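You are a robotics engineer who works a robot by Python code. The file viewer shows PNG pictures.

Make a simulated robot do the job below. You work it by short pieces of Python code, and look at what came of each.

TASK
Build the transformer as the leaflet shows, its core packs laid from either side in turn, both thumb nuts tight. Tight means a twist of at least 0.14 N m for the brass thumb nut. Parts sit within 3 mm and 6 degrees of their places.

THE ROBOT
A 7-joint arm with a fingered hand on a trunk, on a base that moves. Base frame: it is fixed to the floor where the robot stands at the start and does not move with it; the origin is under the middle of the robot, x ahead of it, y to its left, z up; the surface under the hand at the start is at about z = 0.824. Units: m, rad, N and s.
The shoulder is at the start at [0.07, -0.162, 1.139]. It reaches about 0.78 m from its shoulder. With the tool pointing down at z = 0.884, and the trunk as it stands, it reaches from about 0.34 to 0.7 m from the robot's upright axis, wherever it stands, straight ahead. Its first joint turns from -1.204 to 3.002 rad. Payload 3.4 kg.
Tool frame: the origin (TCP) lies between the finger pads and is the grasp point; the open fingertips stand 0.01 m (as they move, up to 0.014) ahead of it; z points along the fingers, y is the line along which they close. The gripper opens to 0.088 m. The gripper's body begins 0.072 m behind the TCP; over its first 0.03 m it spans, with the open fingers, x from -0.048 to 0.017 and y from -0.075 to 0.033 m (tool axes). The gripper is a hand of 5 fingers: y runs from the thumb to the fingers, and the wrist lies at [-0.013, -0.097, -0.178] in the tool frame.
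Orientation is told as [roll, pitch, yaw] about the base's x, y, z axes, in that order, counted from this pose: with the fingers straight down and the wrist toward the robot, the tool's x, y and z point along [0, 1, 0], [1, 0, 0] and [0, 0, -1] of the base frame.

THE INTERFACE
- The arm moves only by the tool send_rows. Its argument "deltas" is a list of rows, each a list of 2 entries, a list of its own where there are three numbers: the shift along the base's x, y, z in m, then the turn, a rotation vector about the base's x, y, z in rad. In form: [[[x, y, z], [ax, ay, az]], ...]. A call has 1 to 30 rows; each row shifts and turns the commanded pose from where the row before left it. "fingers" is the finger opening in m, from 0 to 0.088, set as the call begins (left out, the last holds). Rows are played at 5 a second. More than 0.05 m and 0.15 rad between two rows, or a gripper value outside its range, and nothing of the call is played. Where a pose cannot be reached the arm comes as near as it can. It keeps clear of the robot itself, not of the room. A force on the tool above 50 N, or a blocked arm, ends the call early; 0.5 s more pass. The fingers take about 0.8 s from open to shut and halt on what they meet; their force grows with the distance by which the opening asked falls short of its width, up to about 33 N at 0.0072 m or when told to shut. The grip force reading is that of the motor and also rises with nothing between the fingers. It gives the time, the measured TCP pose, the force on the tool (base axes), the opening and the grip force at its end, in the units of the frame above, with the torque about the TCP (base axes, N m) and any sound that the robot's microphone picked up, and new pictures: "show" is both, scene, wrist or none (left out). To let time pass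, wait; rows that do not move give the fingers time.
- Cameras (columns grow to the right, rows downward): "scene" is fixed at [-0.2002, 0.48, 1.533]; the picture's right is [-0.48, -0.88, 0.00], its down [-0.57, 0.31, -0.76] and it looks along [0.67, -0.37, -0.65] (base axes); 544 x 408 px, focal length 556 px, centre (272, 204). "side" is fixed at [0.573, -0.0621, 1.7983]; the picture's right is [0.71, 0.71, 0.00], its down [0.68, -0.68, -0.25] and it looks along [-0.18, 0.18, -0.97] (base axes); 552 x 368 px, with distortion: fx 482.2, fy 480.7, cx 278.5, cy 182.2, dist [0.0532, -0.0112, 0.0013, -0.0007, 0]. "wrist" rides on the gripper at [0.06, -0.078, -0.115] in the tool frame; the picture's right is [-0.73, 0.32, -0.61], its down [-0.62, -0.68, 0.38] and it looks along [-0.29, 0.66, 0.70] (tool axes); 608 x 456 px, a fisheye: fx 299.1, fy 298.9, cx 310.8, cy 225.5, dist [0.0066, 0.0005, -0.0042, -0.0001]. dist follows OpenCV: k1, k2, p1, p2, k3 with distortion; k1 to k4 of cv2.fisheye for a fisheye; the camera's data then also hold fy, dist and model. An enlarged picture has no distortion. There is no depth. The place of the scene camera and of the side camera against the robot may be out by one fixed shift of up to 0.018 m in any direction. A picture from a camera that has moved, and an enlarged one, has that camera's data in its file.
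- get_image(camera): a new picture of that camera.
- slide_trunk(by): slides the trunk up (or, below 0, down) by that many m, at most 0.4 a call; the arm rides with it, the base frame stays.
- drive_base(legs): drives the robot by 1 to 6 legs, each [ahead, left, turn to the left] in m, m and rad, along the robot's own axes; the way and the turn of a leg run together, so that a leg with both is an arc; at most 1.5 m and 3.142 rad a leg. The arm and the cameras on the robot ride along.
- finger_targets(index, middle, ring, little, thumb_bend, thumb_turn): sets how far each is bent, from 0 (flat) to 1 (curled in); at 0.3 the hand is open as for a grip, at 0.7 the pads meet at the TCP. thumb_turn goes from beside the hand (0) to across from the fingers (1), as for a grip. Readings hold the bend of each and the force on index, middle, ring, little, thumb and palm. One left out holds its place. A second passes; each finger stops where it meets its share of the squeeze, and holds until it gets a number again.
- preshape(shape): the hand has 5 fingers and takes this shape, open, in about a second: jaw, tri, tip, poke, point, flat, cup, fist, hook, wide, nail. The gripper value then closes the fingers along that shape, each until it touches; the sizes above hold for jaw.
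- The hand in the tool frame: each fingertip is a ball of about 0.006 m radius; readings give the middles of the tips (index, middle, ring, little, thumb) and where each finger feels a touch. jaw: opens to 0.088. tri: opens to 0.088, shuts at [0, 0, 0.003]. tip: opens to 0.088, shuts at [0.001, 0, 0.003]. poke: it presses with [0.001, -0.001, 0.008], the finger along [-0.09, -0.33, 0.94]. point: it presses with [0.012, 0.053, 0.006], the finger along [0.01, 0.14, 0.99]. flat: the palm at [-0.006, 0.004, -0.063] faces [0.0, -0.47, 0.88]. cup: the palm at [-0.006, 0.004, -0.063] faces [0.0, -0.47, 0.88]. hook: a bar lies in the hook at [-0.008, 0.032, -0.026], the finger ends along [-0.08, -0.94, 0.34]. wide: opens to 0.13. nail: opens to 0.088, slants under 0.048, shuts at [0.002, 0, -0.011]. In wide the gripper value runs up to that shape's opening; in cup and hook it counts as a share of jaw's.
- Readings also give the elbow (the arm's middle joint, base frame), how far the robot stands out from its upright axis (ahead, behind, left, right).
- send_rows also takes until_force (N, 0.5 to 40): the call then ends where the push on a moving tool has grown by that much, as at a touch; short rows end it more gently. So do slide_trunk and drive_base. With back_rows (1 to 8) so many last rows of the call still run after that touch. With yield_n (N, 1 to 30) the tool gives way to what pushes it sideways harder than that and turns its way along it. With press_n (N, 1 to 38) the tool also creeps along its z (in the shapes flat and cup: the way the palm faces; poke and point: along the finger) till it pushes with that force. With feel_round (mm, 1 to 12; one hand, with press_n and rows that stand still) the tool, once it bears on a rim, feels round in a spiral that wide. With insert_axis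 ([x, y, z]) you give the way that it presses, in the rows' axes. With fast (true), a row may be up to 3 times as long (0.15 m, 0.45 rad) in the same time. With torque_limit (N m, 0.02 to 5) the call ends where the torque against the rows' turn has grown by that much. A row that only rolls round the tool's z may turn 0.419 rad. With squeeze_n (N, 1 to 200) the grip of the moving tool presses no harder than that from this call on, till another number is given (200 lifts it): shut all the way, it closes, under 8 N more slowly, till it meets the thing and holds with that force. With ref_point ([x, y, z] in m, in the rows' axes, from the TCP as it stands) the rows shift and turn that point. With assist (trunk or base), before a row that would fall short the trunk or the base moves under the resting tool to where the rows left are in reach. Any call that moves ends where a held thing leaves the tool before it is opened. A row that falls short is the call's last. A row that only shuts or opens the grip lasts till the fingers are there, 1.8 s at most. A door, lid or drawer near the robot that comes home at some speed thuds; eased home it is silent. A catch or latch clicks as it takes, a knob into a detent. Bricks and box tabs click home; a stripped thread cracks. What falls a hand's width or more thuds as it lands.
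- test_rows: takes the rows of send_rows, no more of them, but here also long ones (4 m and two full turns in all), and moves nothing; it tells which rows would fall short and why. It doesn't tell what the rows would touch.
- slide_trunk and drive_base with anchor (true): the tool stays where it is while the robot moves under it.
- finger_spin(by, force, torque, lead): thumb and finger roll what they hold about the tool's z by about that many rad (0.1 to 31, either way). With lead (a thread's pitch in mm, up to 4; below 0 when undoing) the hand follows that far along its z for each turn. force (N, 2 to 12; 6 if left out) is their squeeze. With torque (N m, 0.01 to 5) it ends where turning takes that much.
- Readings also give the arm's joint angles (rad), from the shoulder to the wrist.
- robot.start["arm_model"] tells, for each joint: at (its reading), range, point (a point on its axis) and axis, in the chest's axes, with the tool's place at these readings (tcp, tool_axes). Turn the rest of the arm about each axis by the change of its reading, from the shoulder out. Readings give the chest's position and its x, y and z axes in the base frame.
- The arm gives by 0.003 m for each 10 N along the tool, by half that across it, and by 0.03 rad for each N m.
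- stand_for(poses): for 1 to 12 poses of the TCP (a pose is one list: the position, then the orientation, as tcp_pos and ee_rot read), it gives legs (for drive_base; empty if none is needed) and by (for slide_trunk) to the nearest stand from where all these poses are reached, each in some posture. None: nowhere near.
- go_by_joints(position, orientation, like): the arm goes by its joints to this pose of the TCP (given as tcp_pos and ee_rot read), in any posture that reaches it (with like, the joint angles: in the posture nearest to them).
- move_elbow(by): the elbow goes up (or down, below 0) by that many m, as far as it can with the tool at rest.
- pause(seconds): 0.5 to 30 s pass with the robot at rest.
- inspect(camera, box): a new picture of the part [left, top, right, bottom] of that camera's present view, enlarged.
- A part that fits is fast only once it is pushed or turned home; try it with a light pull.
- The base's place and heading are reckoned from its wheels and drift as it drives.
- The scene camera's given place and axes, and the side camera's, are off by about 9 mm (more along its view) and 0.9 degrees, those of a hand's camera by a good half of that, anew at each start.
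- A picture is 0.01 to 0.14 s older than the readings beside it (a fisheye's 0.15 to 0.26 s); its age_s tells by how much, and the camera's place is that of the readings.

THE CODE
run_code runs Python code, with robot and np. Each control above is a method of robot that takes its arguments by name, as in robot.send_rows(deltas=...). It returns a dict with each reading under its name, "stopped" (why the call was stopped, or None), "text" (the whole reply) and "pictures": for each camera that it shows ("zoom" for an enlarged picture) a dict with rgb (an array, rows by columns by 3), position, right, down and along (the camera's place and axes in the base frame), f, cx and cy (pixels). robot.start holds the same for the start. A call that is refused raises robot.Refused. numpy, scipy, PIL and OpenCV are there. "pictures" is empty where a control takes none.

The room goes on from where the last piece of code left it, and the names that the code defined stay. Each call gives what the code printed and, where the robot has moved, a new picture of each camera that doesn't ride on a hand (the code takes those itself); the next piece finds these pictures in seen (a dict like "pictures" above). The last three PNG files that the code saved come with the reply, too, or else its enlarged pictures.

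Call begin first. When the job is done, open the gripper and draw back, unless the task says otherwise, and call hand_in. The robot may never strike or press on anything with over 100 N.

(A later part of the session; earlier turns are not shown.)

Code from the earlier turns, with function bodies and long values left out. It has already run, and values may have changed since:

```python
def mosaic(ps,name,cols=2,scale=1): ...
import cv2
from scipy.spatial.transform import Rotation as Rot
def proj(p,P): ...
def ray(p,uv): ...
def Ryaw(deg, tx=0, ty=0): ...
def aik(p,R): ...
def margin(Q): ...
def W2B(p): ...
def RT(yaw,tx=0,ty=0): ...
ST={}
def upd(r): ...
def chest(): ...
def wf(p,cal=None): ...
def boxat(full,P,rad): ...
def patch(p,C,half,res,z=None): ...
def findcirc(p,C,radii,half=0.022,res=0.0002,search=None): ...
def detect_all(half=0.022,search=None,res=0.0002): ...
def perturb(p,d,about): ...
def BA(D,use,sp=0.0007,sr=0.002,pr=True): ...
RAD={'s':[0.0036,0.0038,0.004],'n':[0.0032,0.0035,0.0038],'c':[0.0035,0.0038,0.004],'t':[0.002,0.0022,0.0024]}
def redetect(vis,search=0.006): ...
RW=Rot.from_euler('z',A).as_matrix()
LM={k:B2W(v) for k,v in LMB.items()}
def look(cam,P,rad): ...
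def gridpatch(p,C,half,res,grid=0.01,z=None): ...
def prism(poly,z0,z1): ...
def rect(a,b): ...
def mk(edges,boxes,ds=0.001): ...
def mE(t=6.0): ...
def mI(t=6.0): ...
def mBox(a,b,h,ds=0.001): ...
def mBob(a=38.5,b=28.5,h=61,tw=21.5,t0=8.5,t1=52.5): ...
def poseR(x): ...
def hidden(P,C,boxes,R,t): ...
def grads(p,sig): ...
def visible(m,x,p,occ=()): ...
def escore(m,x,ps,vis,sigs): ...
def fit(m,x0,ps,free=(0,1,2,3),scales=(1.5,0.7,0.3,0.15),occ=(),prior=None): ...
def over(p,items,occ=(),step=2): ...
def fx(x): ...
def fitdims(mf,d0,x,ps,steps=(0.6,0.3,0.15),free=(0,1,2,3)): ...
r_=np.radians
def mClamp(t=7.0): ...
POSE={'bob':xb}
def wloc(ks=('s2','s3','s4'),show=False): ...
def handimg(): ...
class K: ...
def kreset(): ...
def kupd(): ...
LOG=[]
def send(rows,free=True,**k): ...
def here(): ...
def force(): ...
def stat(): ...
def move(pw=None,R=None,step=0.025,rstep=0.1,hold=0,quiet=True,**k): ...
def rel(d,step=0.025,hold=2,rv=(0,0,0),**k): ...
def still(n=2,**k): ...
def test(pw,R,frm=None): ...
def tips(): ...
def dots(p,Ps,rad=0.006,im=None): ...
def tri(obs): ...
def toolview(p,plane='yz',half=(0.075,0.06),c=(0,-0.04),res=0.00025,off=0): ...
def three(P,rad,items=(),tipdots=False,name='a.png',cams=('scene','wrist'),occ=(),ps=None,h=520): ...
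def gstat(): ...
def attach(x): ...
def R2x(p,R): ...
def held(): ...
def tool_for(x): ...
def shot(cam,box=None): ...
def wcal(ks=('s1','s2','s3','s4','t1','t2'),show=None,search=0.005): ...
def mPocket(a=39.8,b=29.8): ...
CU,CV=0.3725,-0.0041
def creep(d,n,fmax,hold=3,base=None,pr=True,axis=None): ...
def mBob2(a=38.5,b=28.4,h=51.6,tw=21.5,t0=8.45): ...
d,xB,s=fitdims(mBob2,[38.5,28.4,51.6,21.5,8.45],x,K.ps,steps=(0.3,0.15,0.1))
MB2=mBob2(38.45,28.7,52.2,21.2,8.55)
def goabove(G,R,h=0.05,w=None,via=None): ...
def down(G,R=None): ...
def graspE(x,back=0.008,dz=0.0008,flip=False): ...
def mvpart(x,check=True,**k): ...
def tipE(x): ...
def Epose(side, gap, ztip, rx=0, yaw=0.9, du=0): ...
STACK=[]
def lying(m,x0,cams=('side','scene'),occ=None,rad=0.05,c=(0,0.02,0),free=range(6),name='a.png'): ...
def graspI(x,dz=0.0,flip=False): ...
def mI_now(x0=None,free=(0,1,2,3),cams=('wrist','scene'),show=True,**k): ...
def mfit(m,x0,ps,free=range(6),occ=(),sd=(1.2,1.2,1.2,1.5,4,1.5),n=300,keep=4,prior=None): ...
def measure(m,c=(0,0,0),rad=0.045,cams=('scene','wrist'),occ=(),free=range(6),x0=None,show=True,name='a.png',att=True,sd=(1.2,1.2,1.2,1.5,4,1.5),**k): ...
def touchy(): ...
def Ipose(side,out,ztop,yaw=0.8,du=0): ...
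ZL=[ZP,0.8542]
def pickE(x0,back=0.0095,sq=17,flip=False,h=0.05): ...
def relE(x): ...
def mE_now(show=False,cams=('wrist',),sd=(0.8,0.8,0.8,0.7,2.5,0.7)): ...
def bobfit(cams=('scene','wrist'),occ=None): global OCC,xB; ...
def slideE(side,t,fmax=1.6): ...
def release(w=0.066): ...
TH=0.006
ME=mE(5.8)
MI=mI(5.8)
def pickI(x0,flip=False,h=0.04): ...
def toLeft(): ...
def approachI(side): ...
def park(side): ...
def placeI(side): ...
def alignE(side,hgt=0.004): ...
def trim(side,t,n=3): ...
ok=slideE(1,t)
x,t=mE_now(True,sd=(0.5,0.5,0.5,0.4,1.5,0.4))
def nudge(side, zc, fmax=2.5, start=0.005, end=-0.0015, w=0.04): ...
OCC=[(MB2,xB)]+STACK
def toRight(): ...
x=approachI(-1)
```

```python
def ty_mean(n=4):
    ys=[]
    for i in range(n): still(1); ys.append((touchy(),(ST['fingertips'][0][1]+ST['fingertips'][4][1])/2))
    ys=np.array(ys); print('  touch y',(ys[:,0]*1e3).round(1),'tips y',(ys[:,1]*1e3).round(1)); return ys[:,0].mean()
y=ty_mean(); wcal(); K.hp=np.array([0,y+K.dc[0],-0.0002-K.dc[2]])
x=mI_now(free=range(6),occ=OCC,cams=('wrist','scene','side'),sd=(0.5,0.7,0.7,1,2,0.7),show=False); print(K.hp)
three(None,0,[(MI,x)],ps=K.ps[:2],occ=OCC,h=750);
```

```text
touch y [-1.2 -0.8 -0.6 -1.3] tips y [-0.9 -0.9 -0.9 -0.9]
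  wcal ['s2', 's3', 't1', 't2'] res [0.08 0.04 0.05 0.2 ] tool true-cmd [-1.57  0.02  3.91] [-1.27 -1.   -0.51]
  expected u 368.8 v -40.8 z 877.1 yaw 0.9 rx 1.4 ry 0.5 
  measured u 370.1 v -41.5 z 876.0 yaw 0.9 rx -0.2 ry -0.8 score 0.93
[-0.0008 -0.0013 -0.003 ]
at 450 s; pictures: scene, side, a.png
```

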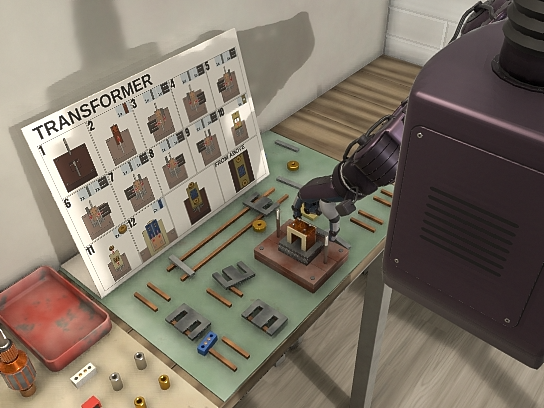

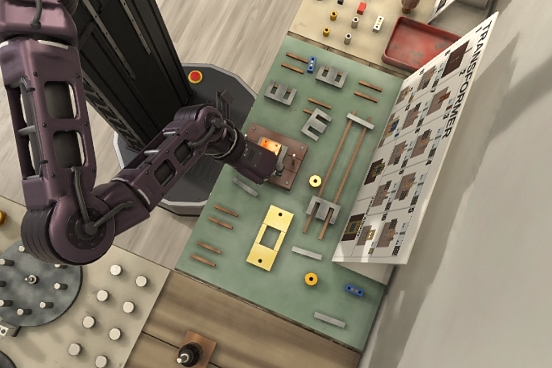

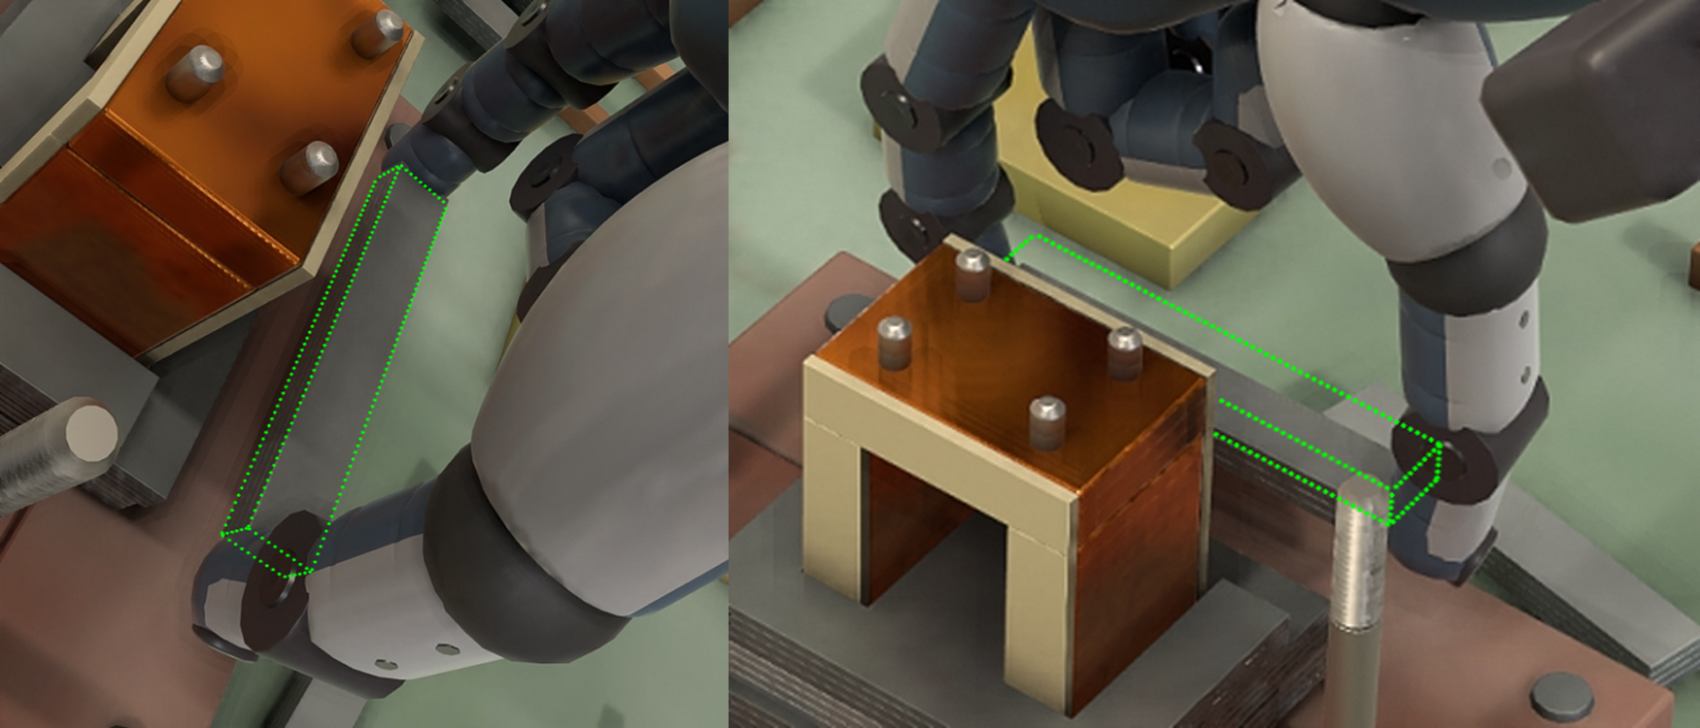

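```python
import itertools
HANDPOLY=np.array([(315,232),(330,208),(360,185),(400,160),(440,163),(500,190),(560,213),(608,205),(608,456),(515,456),(500,380),(470,360),(440,315),(385,345),(355,362),(310,368),(265,362),(262,335),(290,325),(330,310),(345,280),(340,262),(350,240),(325,245)],np.float32)
def wcal(ks=('s1','s2','s3','s4','t1','t2'),show=None,search=0.005):
    K.dct=None; F=shot('wrist'); obs=[]; ims=[]
    for k in ks:
        uv=proj(F,LM[k])[0]
        if not(12<uv[0]<596 and 12<uv[1]<444) or np.hypot(uv[0]-310,uv[1]-225)>305: continue
        if cv2.pointPolygonTest(HANDPOLY,(float(uv[0]),float(uv[1])),True)>0 and k[0]=='s': continue
        if any(hidden(np.array([LM[k]]),F['position'],m['boxes'],poseR(x),x[:3])[0] for m,x in OCC): continue
        b=boxat(F,LM[k],0.014)
        if b is None: continue
        p=shot('wrist',b); P,r,s,im=findcirc(p,LM[k],RAD[k[0]][1:] if k[0]!='t' else [0.002,0.0021],0.01,0.0001,search)
        cv2.putText(im,f'{k} {s:.1f}',(2,14),0,0.5,(255,255,255),1); ims.append(im)
        if s>2.0: obs.append((k,p,proj(p,P)[0]))
    if show: mosaic(ims,show,len(ims))
    def res(d): return np.array([np.cross(ray(perturb(p,d,here()),uv)[0],LM[k]-perturb(p,d,here())['position']) for k,p,uv in obs])/0.0002
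    if len(obs)<2: print('  wcal failed'); return
    sdv=np.r_[[0.0011]*3,[0.003]*3]; r0=res(np.zeros(6)); J=np.stack([(res(np.eye(6)[i]*sdv*0.1)-r0)/0.1 for i in range(6)],-1); best=None
    for n in range(2,len(obs)+1):
        for sub in itertools.combinations(range(len(obs)),n):
            sub=list(sub); A_=np.vstack([J[sub].reshape(-1,6),np.eye(6)]); b=-np.r_[r0[sub].ravel(),np.zeros(6)]
            d=np.linalg.lstsq(A_,b,rcond=None)[0]; c=((A_@d-b)**2).sum()+12*(len(obs)-n)
            if best is None or c<best[0]: best=(c,sub,d)
    c,sub,d=best; K.dc=d*sdv; K.dct=len(LOG); e=np.linalg.norm(res(K.dc),axis=1)*0.2
    print('  wcal',[obs[i][0] for i in sub],'res',e[sub].round(2),'true-cmd',(K.dc[:3]*1e3).round(1),np.degrees(K.dc[3:]).round(2))
def initI():
    y=ty_mean(3); wcal(); T=RW.T@K.R
    K.hp=np.array([0,y,-0.0002])+(T.T@K.dc[:3] if K.dct==len(LOG) else 0); K.hR=Ryaw(0).T
initI()
x=mI_now(free=range(6),occ=OCC,cams=('wrist','scene'),sd=(0.5,0.7,0.7,1,2,0.7),show=False); print(K.hp)
three(None,0,[(MI,x)],ps=K.ps[:2],occ=OCC,h=750);
```

```text
touch y [-1.4 -0.8 -0.7] tips y [-0.9 -0.9 -0.9]
  wcal ['s1', 's3', 's4', 't2'] res [0.09 0.13 0.13 0.19] true-cmd [-0.2  0.1 -1.2] [-0.12 -0.09 -0.09]
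  expected u 370.2 v -40.6 z 871.9 yaw 1.6 rx 1.5 ry -0.1 
  measured u 370.7 v -41.3 z 871.1 yaw 1.7 rx 1.1 ry -0.7 score 1.55
[-0.0007 -0.0007  0.0018]
at 451 s; pictures: scene, side, a.png
```

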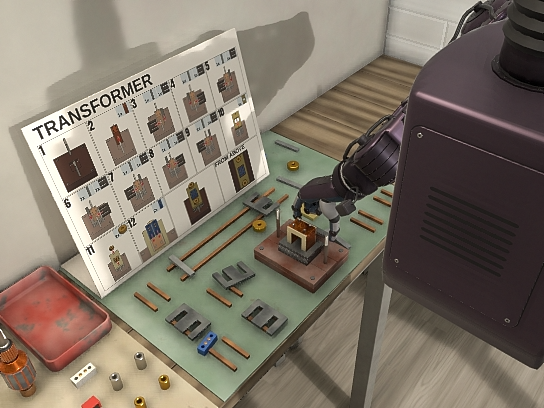

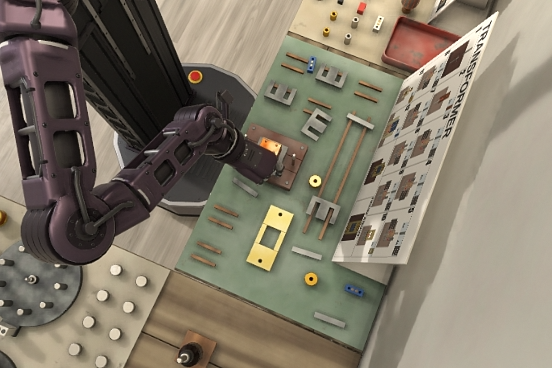

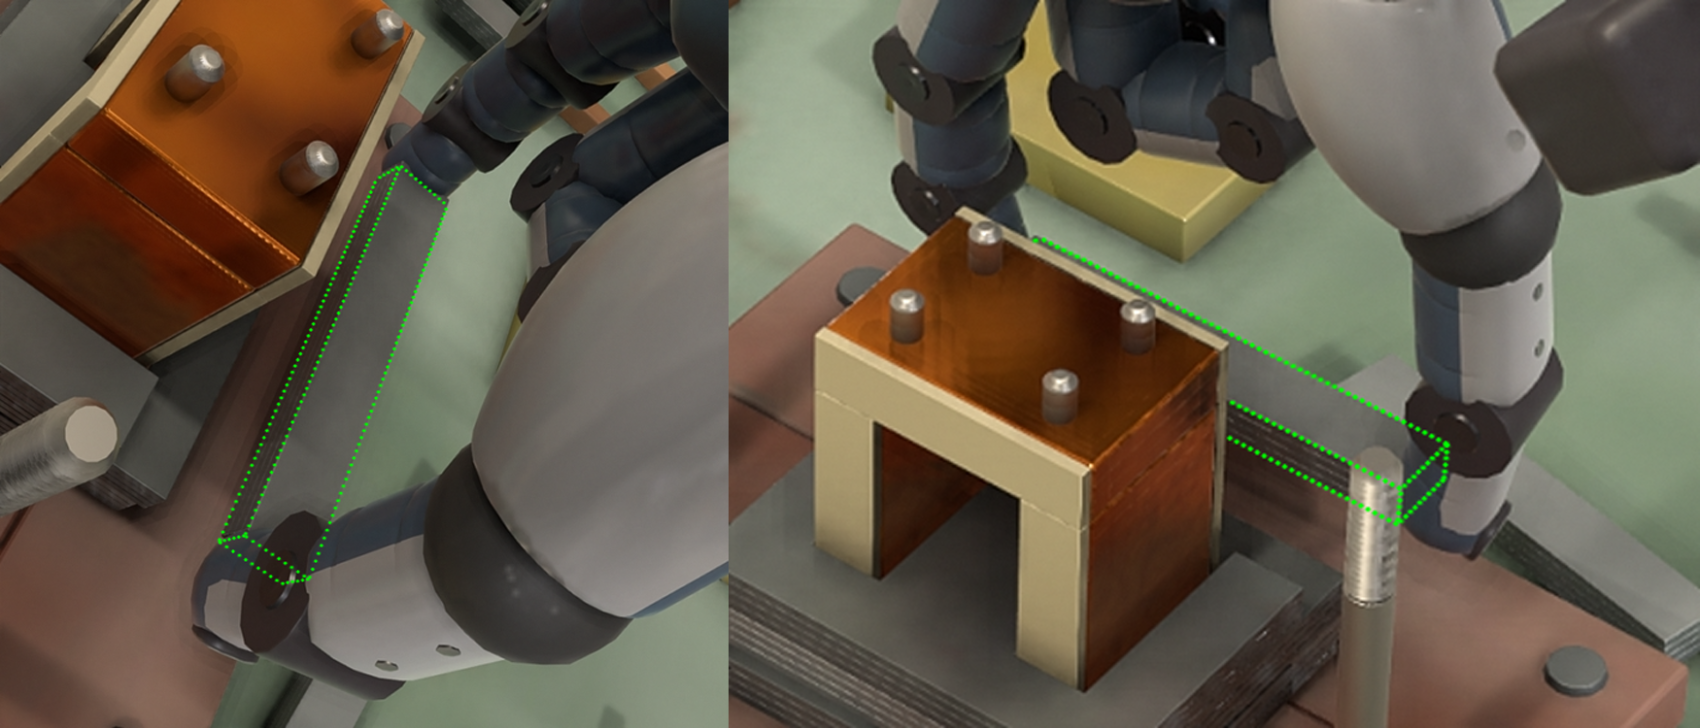

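```python
def approachI(side):
    mvpart(Ipose(side,0.025,0.935)); mvpart(Ipose(side,0.018,ZL[-1]+0.005),step=0.012,hold=4,quiet=False)
    initI(); x=mI_now(free=range(6),occ=OCC,cams=('wrist','scene'),sd=(0.5,0.7,0.7,1,2,0.7),show=False); print(K.hp)
    three(None,0,[(MI,x)],ps=K.ps,occ=OCC,name='b.png'); return x
def placeI(side,out=0.0):
    mvpart(Ipose(side,0.006+out,ZL[-1]+0.003),step=0.004,hold=4)
    creep(Rot.from_euler('z',r_(0.8)).apply([0,-side*0.002,0]),3,1.2); print(fx(held()))
    creep((0,0,-0.0006),2,0.9); release(); park(side)
    cams=('side','scene') if side>0 else ('side','scene','wrist')
    if side<0: wcal()
    return lying(MI,Ipose(side,0,ZL[-1]),cams=cams,c=(0,0,0),rad=0.045)
x=placeI(-1,0.0003)
```

```text
[373.6 -27.6 871.1] dF [ 0.1 -0.4 -0.1] ff [7.0, 6.9]
    [373.6 -25.6 871.1] dF [ 0.5 -0.2 -0.4] ff [6.9, 7.0]
    [373.6 -23.6 871.1] dF [ 0.3 -0.4 -0.3] ff [6.9, 6.8]
u 372.9 v -24.3 z 869.2 yaw 0.8 rx 0.0 ry 0.0
    [373.6 -23.6 870.5] dF [0.3 0.1 0.2] ff [6.9, 7.0]
    [373.6 -23.6 869.9] dF [0.3 0.2 0.4] ff [6.9, 6.9]
w 65.5 gf 0.0 ff [0.1, 0.1, 0.0, 0.0, 0.0, 0.0] tips [[0.6, 38.7, 3.6], [-0.6, -39.8, 2.8]] touch None F [-0.28 -0.25 -0.11]
cmd [ 419.9 -120.1  960. ] read [ 418.5 -120.9  960. ] F [-0.1 -0.5 -0. ] w 65.5 gf 0.1 q [ 1.54  1.37 -2.04  2.18  0.76 -0.65  0.83] trunk 1.264
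  wcal ['s1', 's2', 's3', 's4', 't1', 't2'] res [0.1  0.18 0.09 0.11 0.02 0.07] true-cmd [-0.6 -0.8  0.2] [-0.02  0.04  0.1 ]
  expected u 372.8 v -24.1 z 866.2 yaw 0.8 rx 0.0 ry 0.0 
  measured u 373.0 v -24.5 z 860.9 yaw 2.9 rx -2.2 ry 8.6 score 2.46
at 464 s; pictures: scene, side, a.png
```

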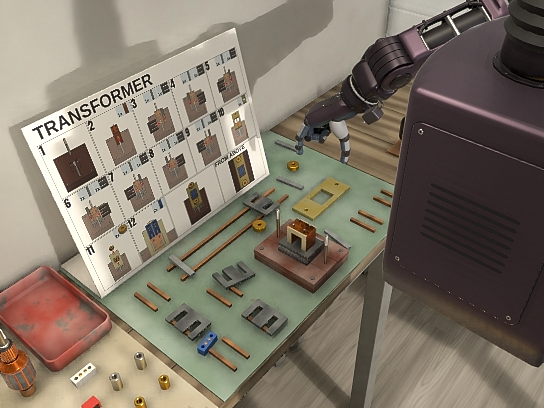

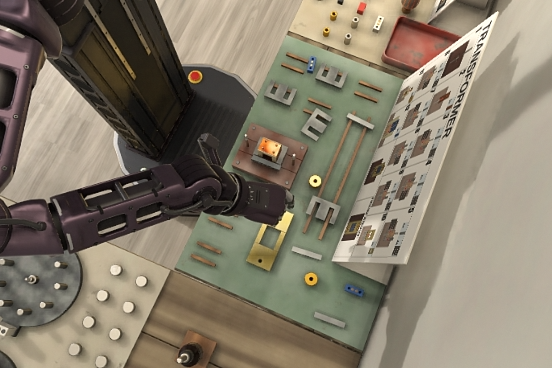

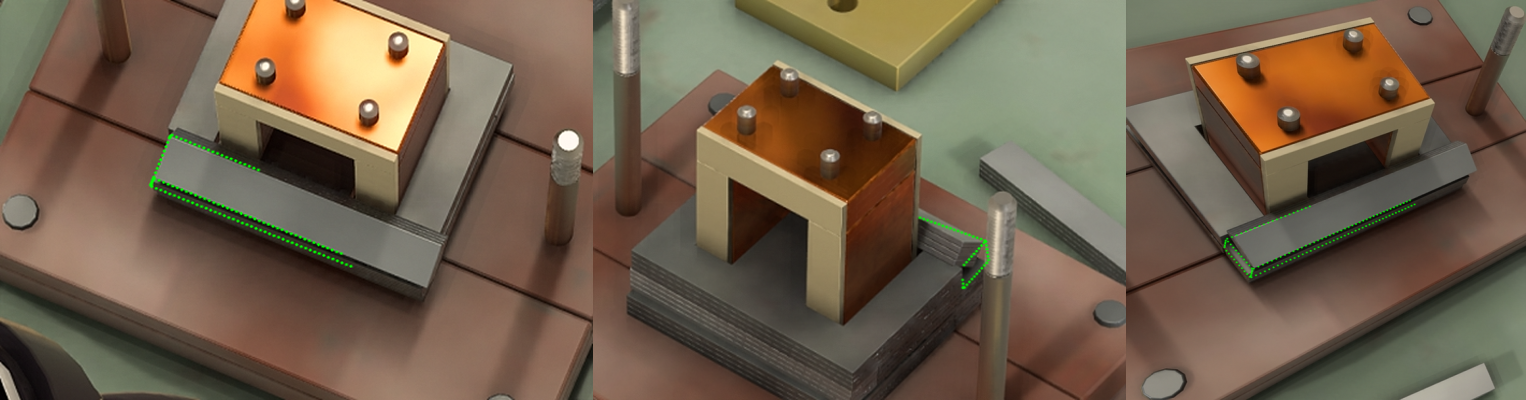

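```python
x0=np.array([0.3728,-0.0255,0.8685,r_(0.8),r_(36),0])
x=measure(MI,(0,0,0),0.04,cams=('side','scene','wrist'),x0=x0,occ=OCC,att=False,sd=(1,1,1,1,6,1),show=False)
ims=[over(p,[(MI,x)],OCC,step=5) for p in K.ps]
ims+= [look('scene',(0.345,-0.02,0.863),0.02)['rgb'],look('wrist',(0.345,-0.02,0.863),0.018)['rgb'],look('wrist',(0.40,-0.02,0.863),0.018)['rgb']]
mosaic(ims,'a.png',3,0.9)
```

```text
expected u 372.8 v -25.5 z 868.5 yaw 0.8 rx 36.0 ry 0.0 
  measured u 374.0 v -26.6 z 868.3 yaw 0.5 rx 37.8 ry -0.2 score 2.22
at 464 s; pictures: a.png
```

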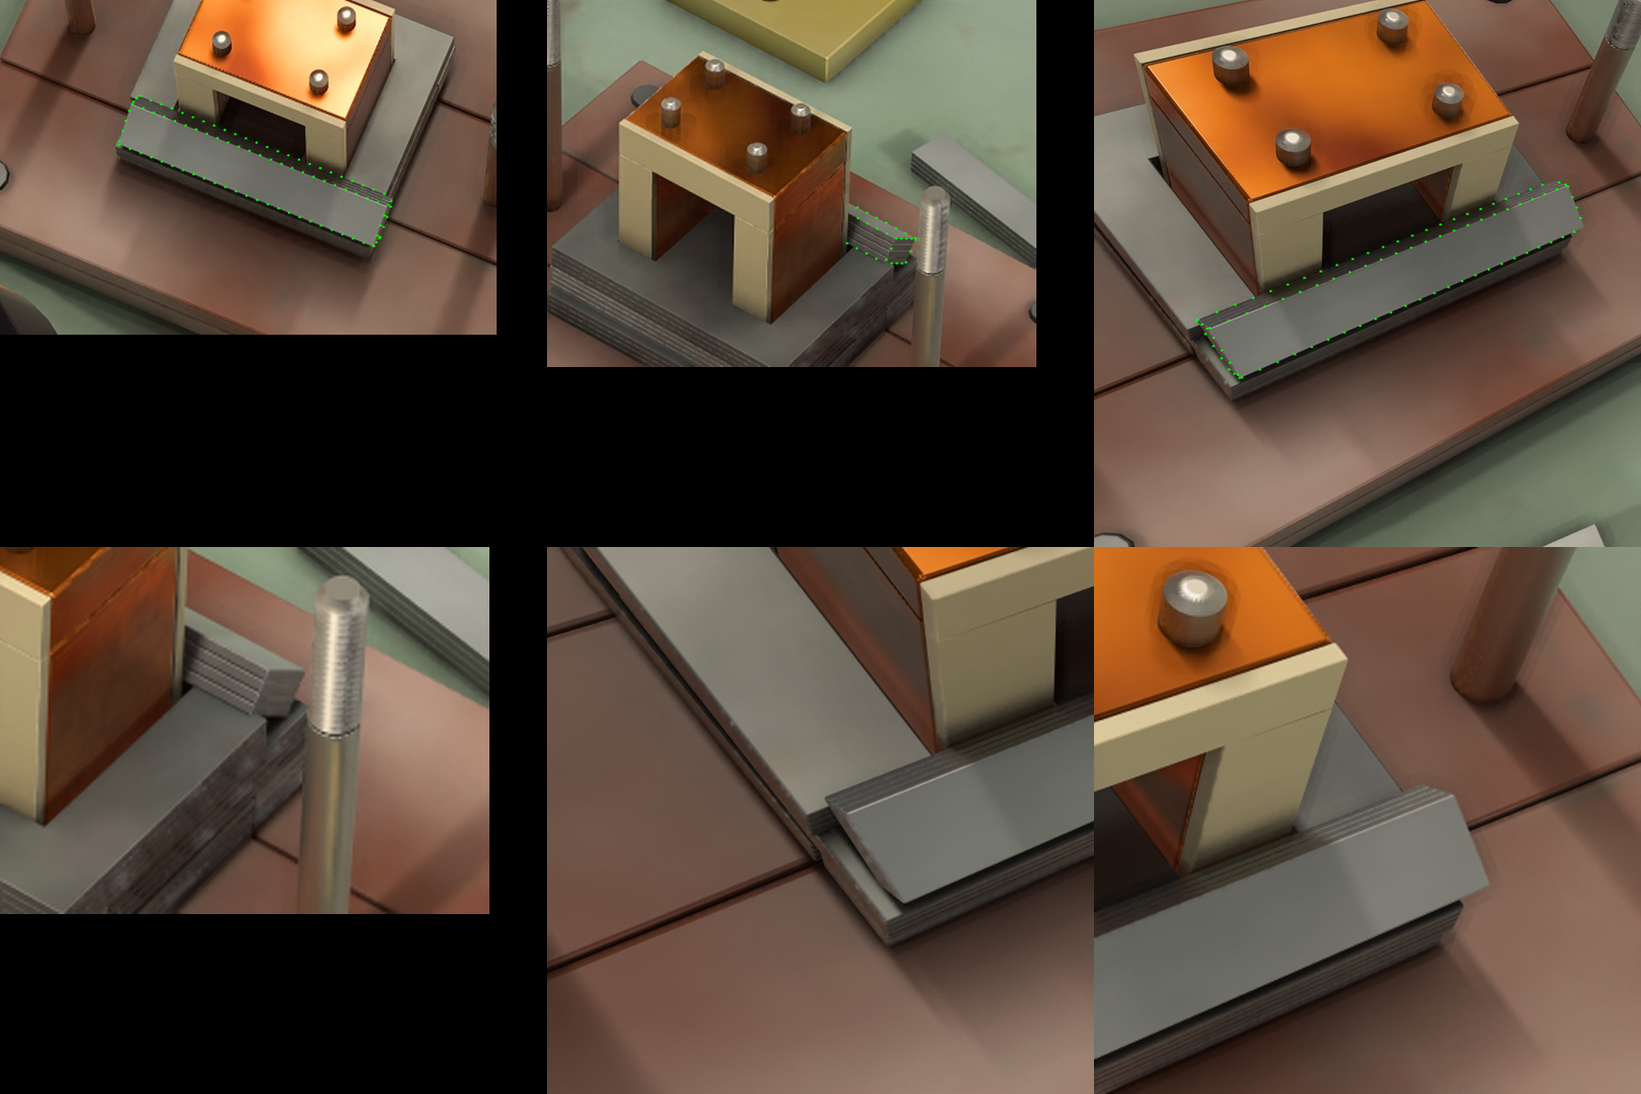

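```python
xi=x.copy()
G=xi[:3]+poseR(xi)@[0.0005,-0.0005,0.0]; R=RW@poseR(xi)@Ryaw(0); n=poseR(xi)[:,2]
print(G,n,test(G+n*0.04,R)[:200]); 
move(G+n*0.04+[0,0,0.02],R,fingers=0.072); move(G+n*0.02,hold=1); move(G+n*0.006,step=0.005,hold=4,quiet=False)
wcal(); 
rel(G-here()-K.dc[:3]*0.7,step=0.002,hold=4); stat(); wcal()
ps=three(G,0.045,[(MI,xi)],True,occ=OCC)
```

```text
[ 0.3746 -0.027   0.868 ] [ 0.0025 -0.613   0.79  ] every row is in reach
fingertips at the last pose, as now bent (base frame): [[0.404, 0.104, 0.897], [0.376, 0.059, 0.927], [0.379, 0.044, 0.923], [0.382, 0.033, 0.922], [0.33, 0.075, 0.897]]
cmd [374.6 -30.7 872.8] read [374.9 -30.7 873.1] F [0.3 0.  0. ] w 71.4 gf 0.0 q [ 0.66  1.25 -1.55  2.05 -0.2  -0.27  2.13] trunk 1.259
  wcal ['s3', 's4', 't2'] res [0.18 0.13 0.11] true-cmd [-0.3  0.3 -0.3] [-0.14 -0.02  0.13]
cmd [374.8 -27.2 868.1] read [375.1 -27.  867.2] F [-0.5  0.1 -0.2] w 71.4 gf 0.1 q [ 0.64  1.24 -1.54  2.04 -0.21 -0.28  2.13] trunk 1.259
  wcal ['s3', 's4', 't1', 't2'] res [0.17 0.19 0.02 0.15] true-cmd [-0.7  0.1 -0. ] [-0.14 -0.03  0.17]
at 470 s; pictures: scene, side, a.png
```

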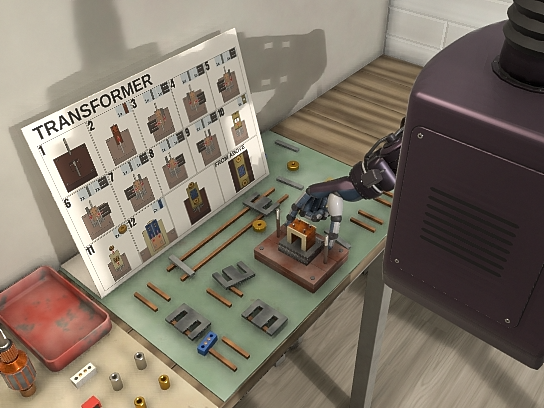

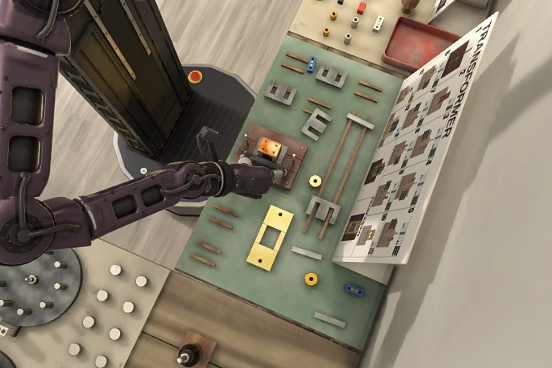

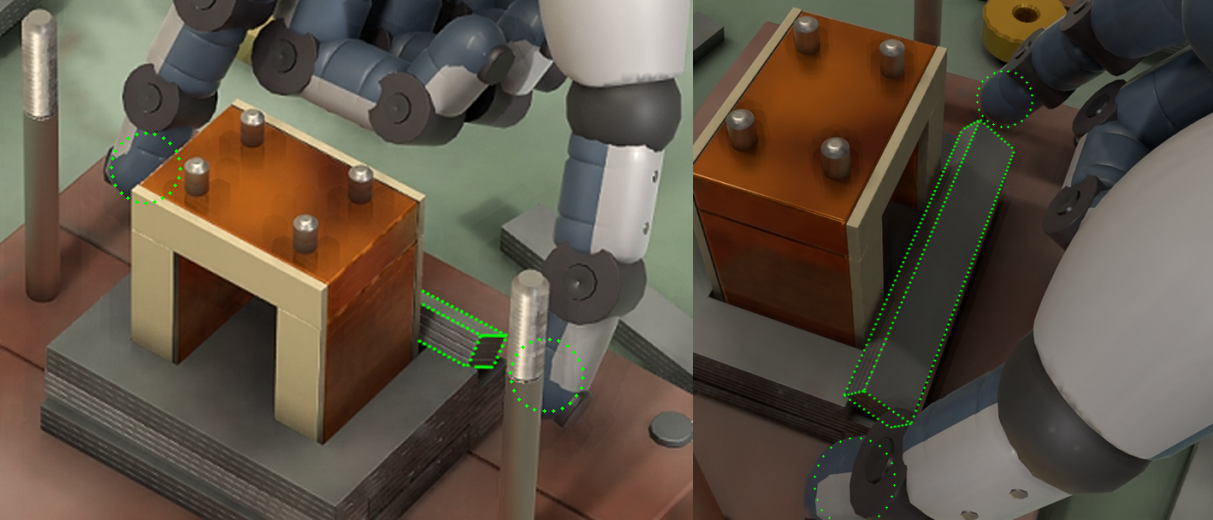

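```python
attach(xi)
still(3,fingers=0.066); still(7,fingers=0.0,squeeze_n=8); gstat()
rel((0,-0.004,0.006),step=0.002,hold=2); gstat()
assert 0.053<ST['grip_width']<0.061
rel((0,-0.012,0.004),step=0.004,hold=0)
mvpart(Ipose(-1,0.018,ZL[-1]+0.006),rstep=0.07,hold=4,quiet=False)
initI(); x=mI_now(free=range(6),occ=OCC,cams=('wrist','scene'),sd=(0.5,0.7,0.7,1,4,0.7),show=False); print(K.hp)
three(None,0,[(MI,x)],ps=K.ps,occ=OCC,h=700);
```

```text
w 57.5 gf 7.6 ff [6.4, 0.0, 0.1, 0.0, 6.5, 0.0] tips [[0.0, 33.0, 4.2], [0.0, -35.5, 2.2]] touch [[-0.0001, 0.029, 0.0038], None, None, None, [0.0, -0.0298, 0.0031]] F [-0.05 -0.18  0.  ]
w 57.1 gf 7.9 ff [6.3, 0.0, 0.0, 0.0, 6.4, 0.0] tips [[0.0, 33.0, 4.2], [0.0, -35.5, 2.2]] touch [[0.0004, 0.0305, 0.004], None, None, None, [-0.0004, -0.031, 0.0018]] F [-0.01 -0.35 -0.19]
cmd [373.8 -42.7 872.3] read [373.6 -42.7 871.7] F [ 0.1 -0.2 -0.1] w 55.7 gf 7.9 q [ 1.01  1.06 -1.86  2.29  0.12 -1.18  1.64] trunk 1.259
  touch y [-0.8 -0.7 -1.4] tips y [-1.5 -1.4 -0.4]
  wcal ['s1', 's3', 's4', 't1', 't2'] res [0.04 0.21 0.2  0.09 0.13] true-cmd [-0.5 -0.2  0.1] [-0.03 -0.01 -0.12]
  expected u 372.3 v -42.8 z 872.7 yaw 0.8 rx -0.0 ry 0.1 
  measured u 373.4 v -42.8 z 872.4 yaw 0.7 rx -0.4 ry 1.4 score 1.59
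[-0.0001 -0.0004 -0.0001]
at 480 s; pictures: scene, side, a.png
```

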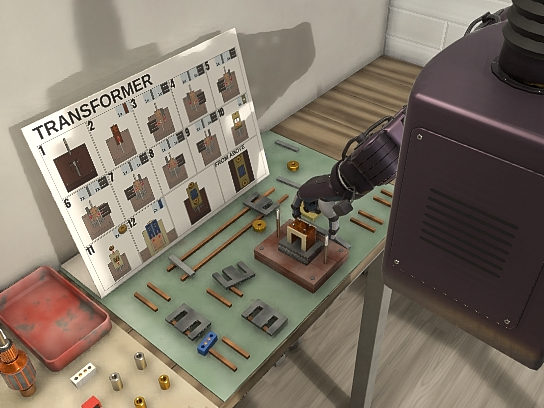

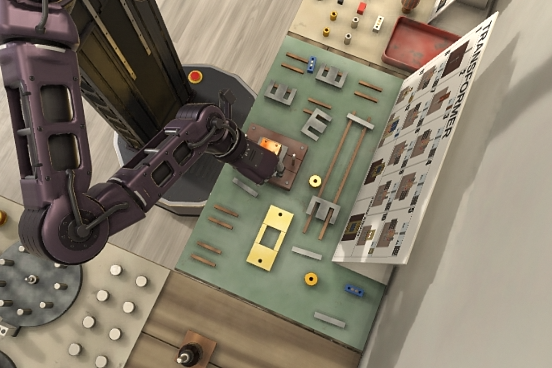

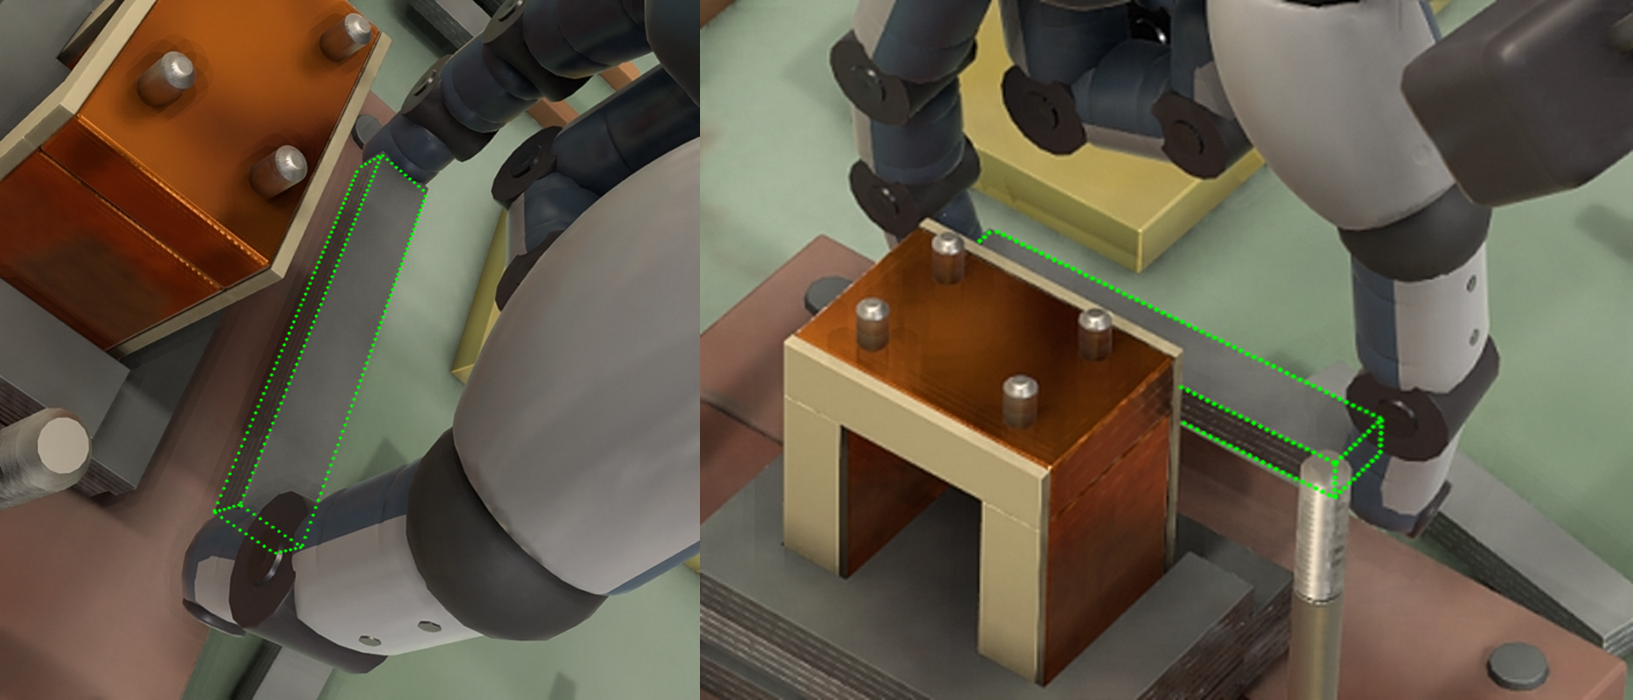

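```python
def nudge(side,zc,fmax=2.5,start=0.005,end=0.0,w=0.04):
    rel((0,side*0.018,0.002),step=0.005,hold=0); still(4,fingers=w); still(2)
    T=tips()[[0,4]]; c=T.mean(0); tgt=np.array([CU,CV+side*(0.025+0.0056+start),zc])
    yawerr=np.arctan2(*((T[0]-T[1])*(-side))[[1,0]])-r_(0.7)
    rel(tgt-c,rv=(0,0,-yawerr),step=0.003,hold=4); wcal()
    dv=K.dc[1]*side if K.dct==len(LOG) else 0
    L=start-end+dv; n=max(1,int(round(L/0.001))); hit=creep((0,-side*L/n,0),n,fmax); print('ball at',tips()[[0,4]].mean(0))
    rel((0,side*0.004,0),hold=0,free=False); return hit
def placeI(side,out=0.0018,push=True):
    mvpart(Ipose(side,0.008,ZL[-1]+0.0035),step=0.004,hold=0); mvpart(Ipose(side,out,ZL[-1]+0.0035),step=0.002,hold=5)
    creep((0,0,-0.0007),7,0.9,hold=4); print(fx(held())); release()
    if push: nudge(side,ZL[-1]-0.003)
    park(side)
    cams=('side','scene') if side>0 else ('side','scene','wrist')
    if side<0: wcal()
    return lying(MI,Ipose(side,0,ZL[-1]),cams=cams,c=(0,0,0),rad=0.045)
x=placeI(-1,0.0022)
```

```text
[373.2 -26.1 868.9] dF [-0.2 -0.   0.3] ff [6.4, 6.4]
    [373.2 -26.1 868.2] dF [-0.5  0.1  0.1] ff [6.5, 6.5]
    [373.2 -26.1 867.5] dF [-0.2  0.4  0.6] ff [6.4, 6.5]
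    [373.2 -26.1 866.8] dF [-0.7  0.2  0.4] ff [6.5, 6.5]
    [373.2 -26.1 866.1] dF [-0.2 -0.5  2.2] ff [6.5, 6.6]
u 372.8 v -26.3 z 866.2 yaw 0.8 rx 0.0 ry 0.0
w 66.1 gf 0.1 ff [0.1, 0.1, 0.0, 0.0, 0.0, 0.0] tips [[0.3, 38.1, 3.6], [0.8, -39.4, 1.9]] touch None F [-0.01  0.08  0.37]
  wcal ['s1', 's3', 's4', 't2'] res [0.04 0.02 0.31 0.29] true-cmd [-1.2  0.3 -0.3] [-0.24 -0.11  0.15]
    [372.7 -38.8 866.2] dF [ 0.5  0.2 -0.2] ff [0.1, 0.0]
    [372.7 -37.9 866.2] dF [ 0.2  0.5 -0.7] ff [0.0, 0.1]
    [372.7 -36.9 866.2] dF [ 0.3 -0.  -0.5] ff [0.1, 0.2]
    [372.7 -36.  866.2] dF [ 0.  -0.4  0.1] ff [0.2, 0.5]
    [372.7 -35.1 866.2] dF [ 0.1 -0.5  0. ] ff [0.2, 0.8]
ball at [ 0.3726 -0.0351  0.8631]
cmd [ 420.  -119.8  960. ] read [ 420.  -118.2  960.4] F [ 0.1 -0.4  0.4] w 38.7 gf 0.0 q [ 1.32  1.38 -1.78  2.19  0.78 -0.7   0.78] trunk 1.26
  wcal ['s1', 's2', 's3', 's4', 't1', 't2'] res [0.05 0.24 0.04 0.14 0.09 0.08] true-cmd [0.3 0.6 0.7] [-0.01 -0.14  0.03]
  expected u 372.8 v -24.1 z 866.2 yaw 0.8 rx 0.0 ry 0.0 
  measured u 372.5 v -23.9 z 866.4 yaw -0.6 rx -0.8 ry -0.1 score 2.11
at 505 s; pictures: scene, side, a.png
```

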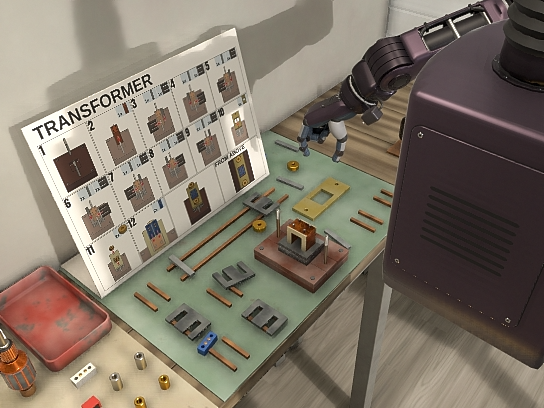

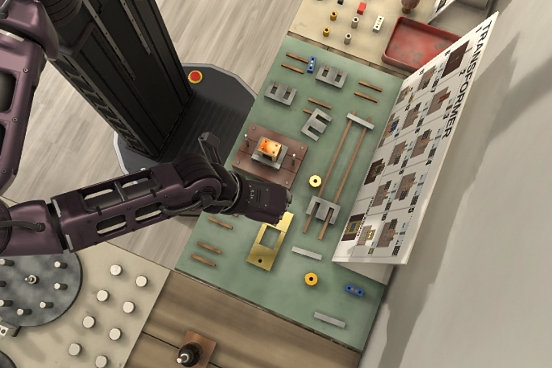

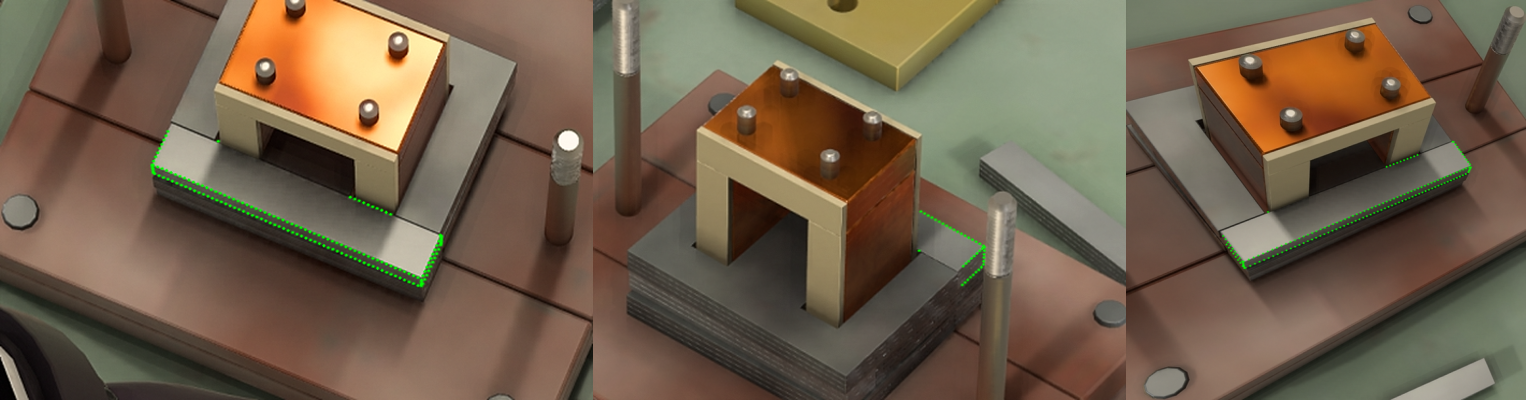

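```python
STACK.append((MI,x)); STACK[4]=(ME,np.array([0.3718,0.0211,0.8662,r_(180),0,0])); OCC=[(MB2,xB)]+STACK
def mm(pw,yaw,dz=0,tx=0,ty=0,du=0,dv=0):
    c,C=chest(); c=c+W2B([du,dv,dz])
    Q,E=aik(C.T@(W2B(pw)-c),C.T@RT(yaw,tx,ty))
    if not len(Q): return -9
    m=margin(Q); k=(Q[:,1]<1.75)&(Q[:,5]<0)&(Q[:,0]>0.5)
    return round(float(m[k].max()),2) if k.any() else -9
print(ST['chest position'])
for dz in(0,0.05,0.1):
    print('dz',dz)
    for ty in(-15,0,15): print('  E5 ty',ty,[mm((0.336,0.1256,z),0,dz,0,ty) for z in(0.837,0.86,0.89)])
    print('  E5 yaw180',[mm((0.336,0.1256,z),180,dz) for z in(0.837,0.89)],'E6',[mm((0.42,0.205,z),0,dz) for z in(0.837,0.89)],'B1',[mm((0.3707,0.2248,0.836),y,dz) for y in(10,100)],'E4',[mm((0.42,0.10,0.836),y,dz) for y in(-101,-11,79,169)])
```

```text
[-0.0393, 0.13, 1.2599]
dz 0
  E5 ty -15 [-0.05, -0.02, 0.0]
  E5 ty 0 [-0.02, -0.03, -0.0]
  E5 ty 15 [0.1, 0.03, 0.01]
  E5 yaw180 [0.31, 0.31] E6 [0.19, 0.2] B1 [0.15, 0.73] E4 [-0.08, 0.12, 0.8, 0.21]
dz 0.05
  E5 ty -15 [-0.06, -0.05, -0.05]
  E5 ty 0 [-0.01, -0.02, -0.02]
  E5 ty 15 [0.24, 0.17, 0.09]
  E5 yaw180 [0.3, 0.31] E6 [0.22, 0.19] B1 [0.16, 0.69] E4 [-0.1, 0.16, 0.87, 0.18]
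dz 0.1
  E5 ty -15 [-0.02, -0.05, -0.06]
  E5 ty 0 [0.07, 0.03, -0.01]
  E5 ty 15 [0.35, 0.3, 0.23]
  E5 yaw180 [0.3, 0.3] E6 [0.27, 0.21] B1 [0.23, 0.62] E4 [-0.02, 0.21, 0.92, -9]
at 505 s; pictures: none, as the robot has not moved
```

```python
def trunk(by):
    r=upd(robot.slide_trunk(by=by)); 
    if r['stopped']: print(r['stopped'])
    kreset(); print('trunk',ST['chest position'][2])
def graspE(x,back=0.008,dz=0.0003,flip=False,ty=0):
    Rw=poseR(x)@Ryaw(180 if flip else 0,0,ty)
    G=x[:3]+poseR(x)@[0,back,dz-0.003]-Rw@[0,-0.0005,0.003]; return G,RW@Rw
def pickE(x0,back=0.0095,sq=17,flip=False,h=0.04,ty=0,droop=-7):
    G,R=graspE(x0,back=back,flip=flip,ty=ty); goabove(G,R,h,w=0.071); down(G)
    x=measure(ME,(0,0.02,0),0.045,cams=('wrist',),x0=x0,free=(0,1,2,3),show=False,sd=(0.8,0.8,0.8,0.5,1,1))
    d=x[:3]-x0[:3]
    if np.abs(d).max()>0.0009: print('  adjust',(d*1e3).round(1)); rel(np.clip(d,-0.002,0.002)*0.7,hold=2); attach(x)
    still(3,fingers=0.066); still(7,fingers=0.0,squeeze_n=sq)
    if ST['stopped']: still(4,fingers=0.0,squeeze_n=sq)
    gstat(); rel((0,0,0.014),step=0.003,hold=4); gstat()
    x0=held(); x0[4]+=r_(droop)
    x=measure(ME,(0,0.02,0),0.045,cams=('wrist',),x0=x0,sd=(1.2,1.2,1.5,1.2,6,1.2)); print(K.hp); return x
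trunk(0.04)
move((0.42,0.0,0.97),RT(15,0,10),fingers=0.071); move((0.40,0.11,0.93),RT(5,0,15),quiet=False)
x=pickE(POSE['E5'],ty=15,back=0.0105)
```

```text
trunk 1.2987
cmd [400.1 109.7 930. ] read [400.2 109.1 929.9] F [-0.1  0.6 -0.2] w 72.3 gf 0.1 q [ 0.95  0.71 -1.69  2.19  0.21 -1.18  1.71] trunk 1.3
cmd [335.7 126.  837.3] read [334.5 126.6 837.3] F [-0.1  0.3 -0.3] w 72.3 gf 0.0 q [ 0.67  0.61 -1.78  2.04 -0.15 -1.23  1.91] trunk 1.3
  expected u 335.4 v 116.1 z 837.1 yaw -0.0 rx 0.0 ry 0.0 
  measured u 336.1 v 116.1 z 837.6 yaw -0.0 rx 0.0 ry 0.0 score 1.74
w 52.8 gf 17.3 ff [16.8, 0.0, 0.1, 0.0, 16.7, 0.0] tips [[1.5, 31.0, 2.7], [0.7, -34.9, 2.9]] touch [[0.0017, 0.0292, 0.0039], None, None, None, [0.0004, -0.0312, 0.0027]] F [ 0.04 -0.05  0.15]
w 52.9 gf 17.3 ff [16.6, 0.0, 0.0, 0.1, 16.7, 0.0] tips [[1.5, 31.0, 2.7], [1.2, -35.2, 2.0]] touch [[0.0011, 0.0287, 0.003], None, None, None, [0.0006, -0.0318, 0.0024]] F [-0.16  0.09 -1.04]
  expected u 336.2 v 116.0 z 851.4 yaw -0.0 rx -7.0 ry 0.0 
  measured u 335.6 v 116.9 z 851.5 yaw -0.1 rx -4.0 ry -0.5 score 1.97
[-0.0086 -0.0003 -0.0027]
at 519 s; pictures: scene, side, a.png
```

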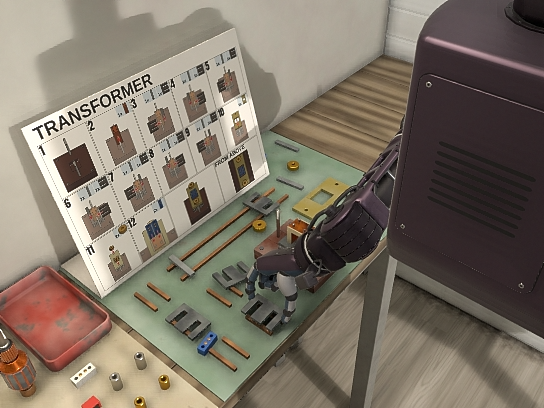

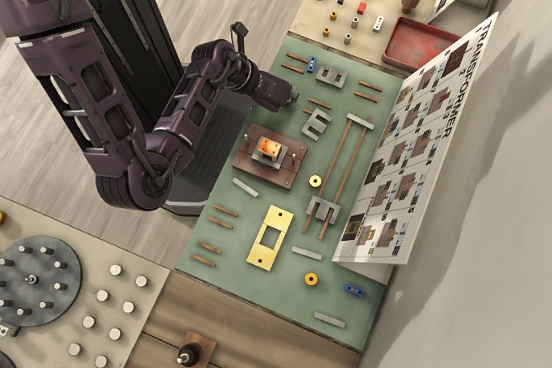

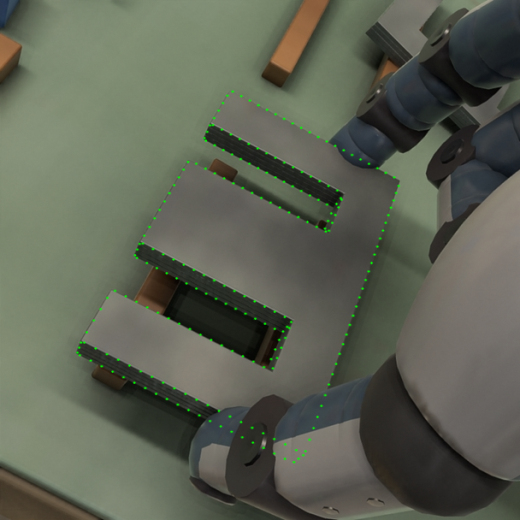

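```python
rel((0.01,0,0.03),step=0.012,hold=0); mvpart([0.39,0.10,0.945,0]); mvpart([0.40,-0.075,0.945,0])
x,t=alignE(-1)
```

```text
cmd [373.6 -61.4 880.4] read [375.  -60.  879.9] F [-0.1 -0.1 -0.7] w 52.5 gf 17.2 q [ 0.77  1.21 -1.69  2.07 -0.01 -0.58  1.8 ] trunk 1.302
  wcal ['s3', 's4', 't1', 't2'] res [0.07 0.2  0.1  0.17] true-cmd [-0.4  1.2 -0.4] [-0.04 -0.04  0.01]
  expected u 373.5 v -70.4 z 880.1 yaw 0.6 rx -0.0 ry 0.0 
  measured u 372.7 v -68.9 z 880.8 yaw 0.6 rx -2.6 ry 0.6 score 1.92
  tip: du -0.64 dv -25.0 over stack 6.8 | back du -0.56 dv -64.7 underside 8.6
  bobbin u 372.6 v -4.2 z 900.2 yaw 0.8 rx -0.3 ry -0.1 2.26
  wcal ['s3', 's4', 't1', 't2'] res [0.12 0.26 0.04 0.18] true-cmd [-0.6  0.9  0.8] [-0.07 -0.04  0.13]
  expected u 373.4 v -62.5 z 876.6 yaw 0.8 rx -0.5 ry -0.0 
  measured u 373.2 v -63.1 z 878.0 yaw 1.4 rx -0.9 ry -0.0 score 2.01
  tip: du -0.64 dv -19.0 over stack 5.2 | back du -0.21 dv -58.9 underside 5.8
  wcal ['s3', 's4', 't1', 't2'] res [0.12 0.27 0.04 0.14] true-cmd [-0.3  0.1  0.2] [-0.08 -0.06  0.18]
  expected u 373.4 v -60.1 z 876.9 yaw 0.8 rx -0.9 ry 0.0 
  measured u 373.9 v -61.0 z 876.0 yaw 1.0 rx -0.7 ry -0.1 score 2.05
  tip: du 0.33 dv -16.8 over stack 3.3 | back du 0.48 dv -56.7 underside 3.8
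at 531 s; pictures: scene, side, a.png
```

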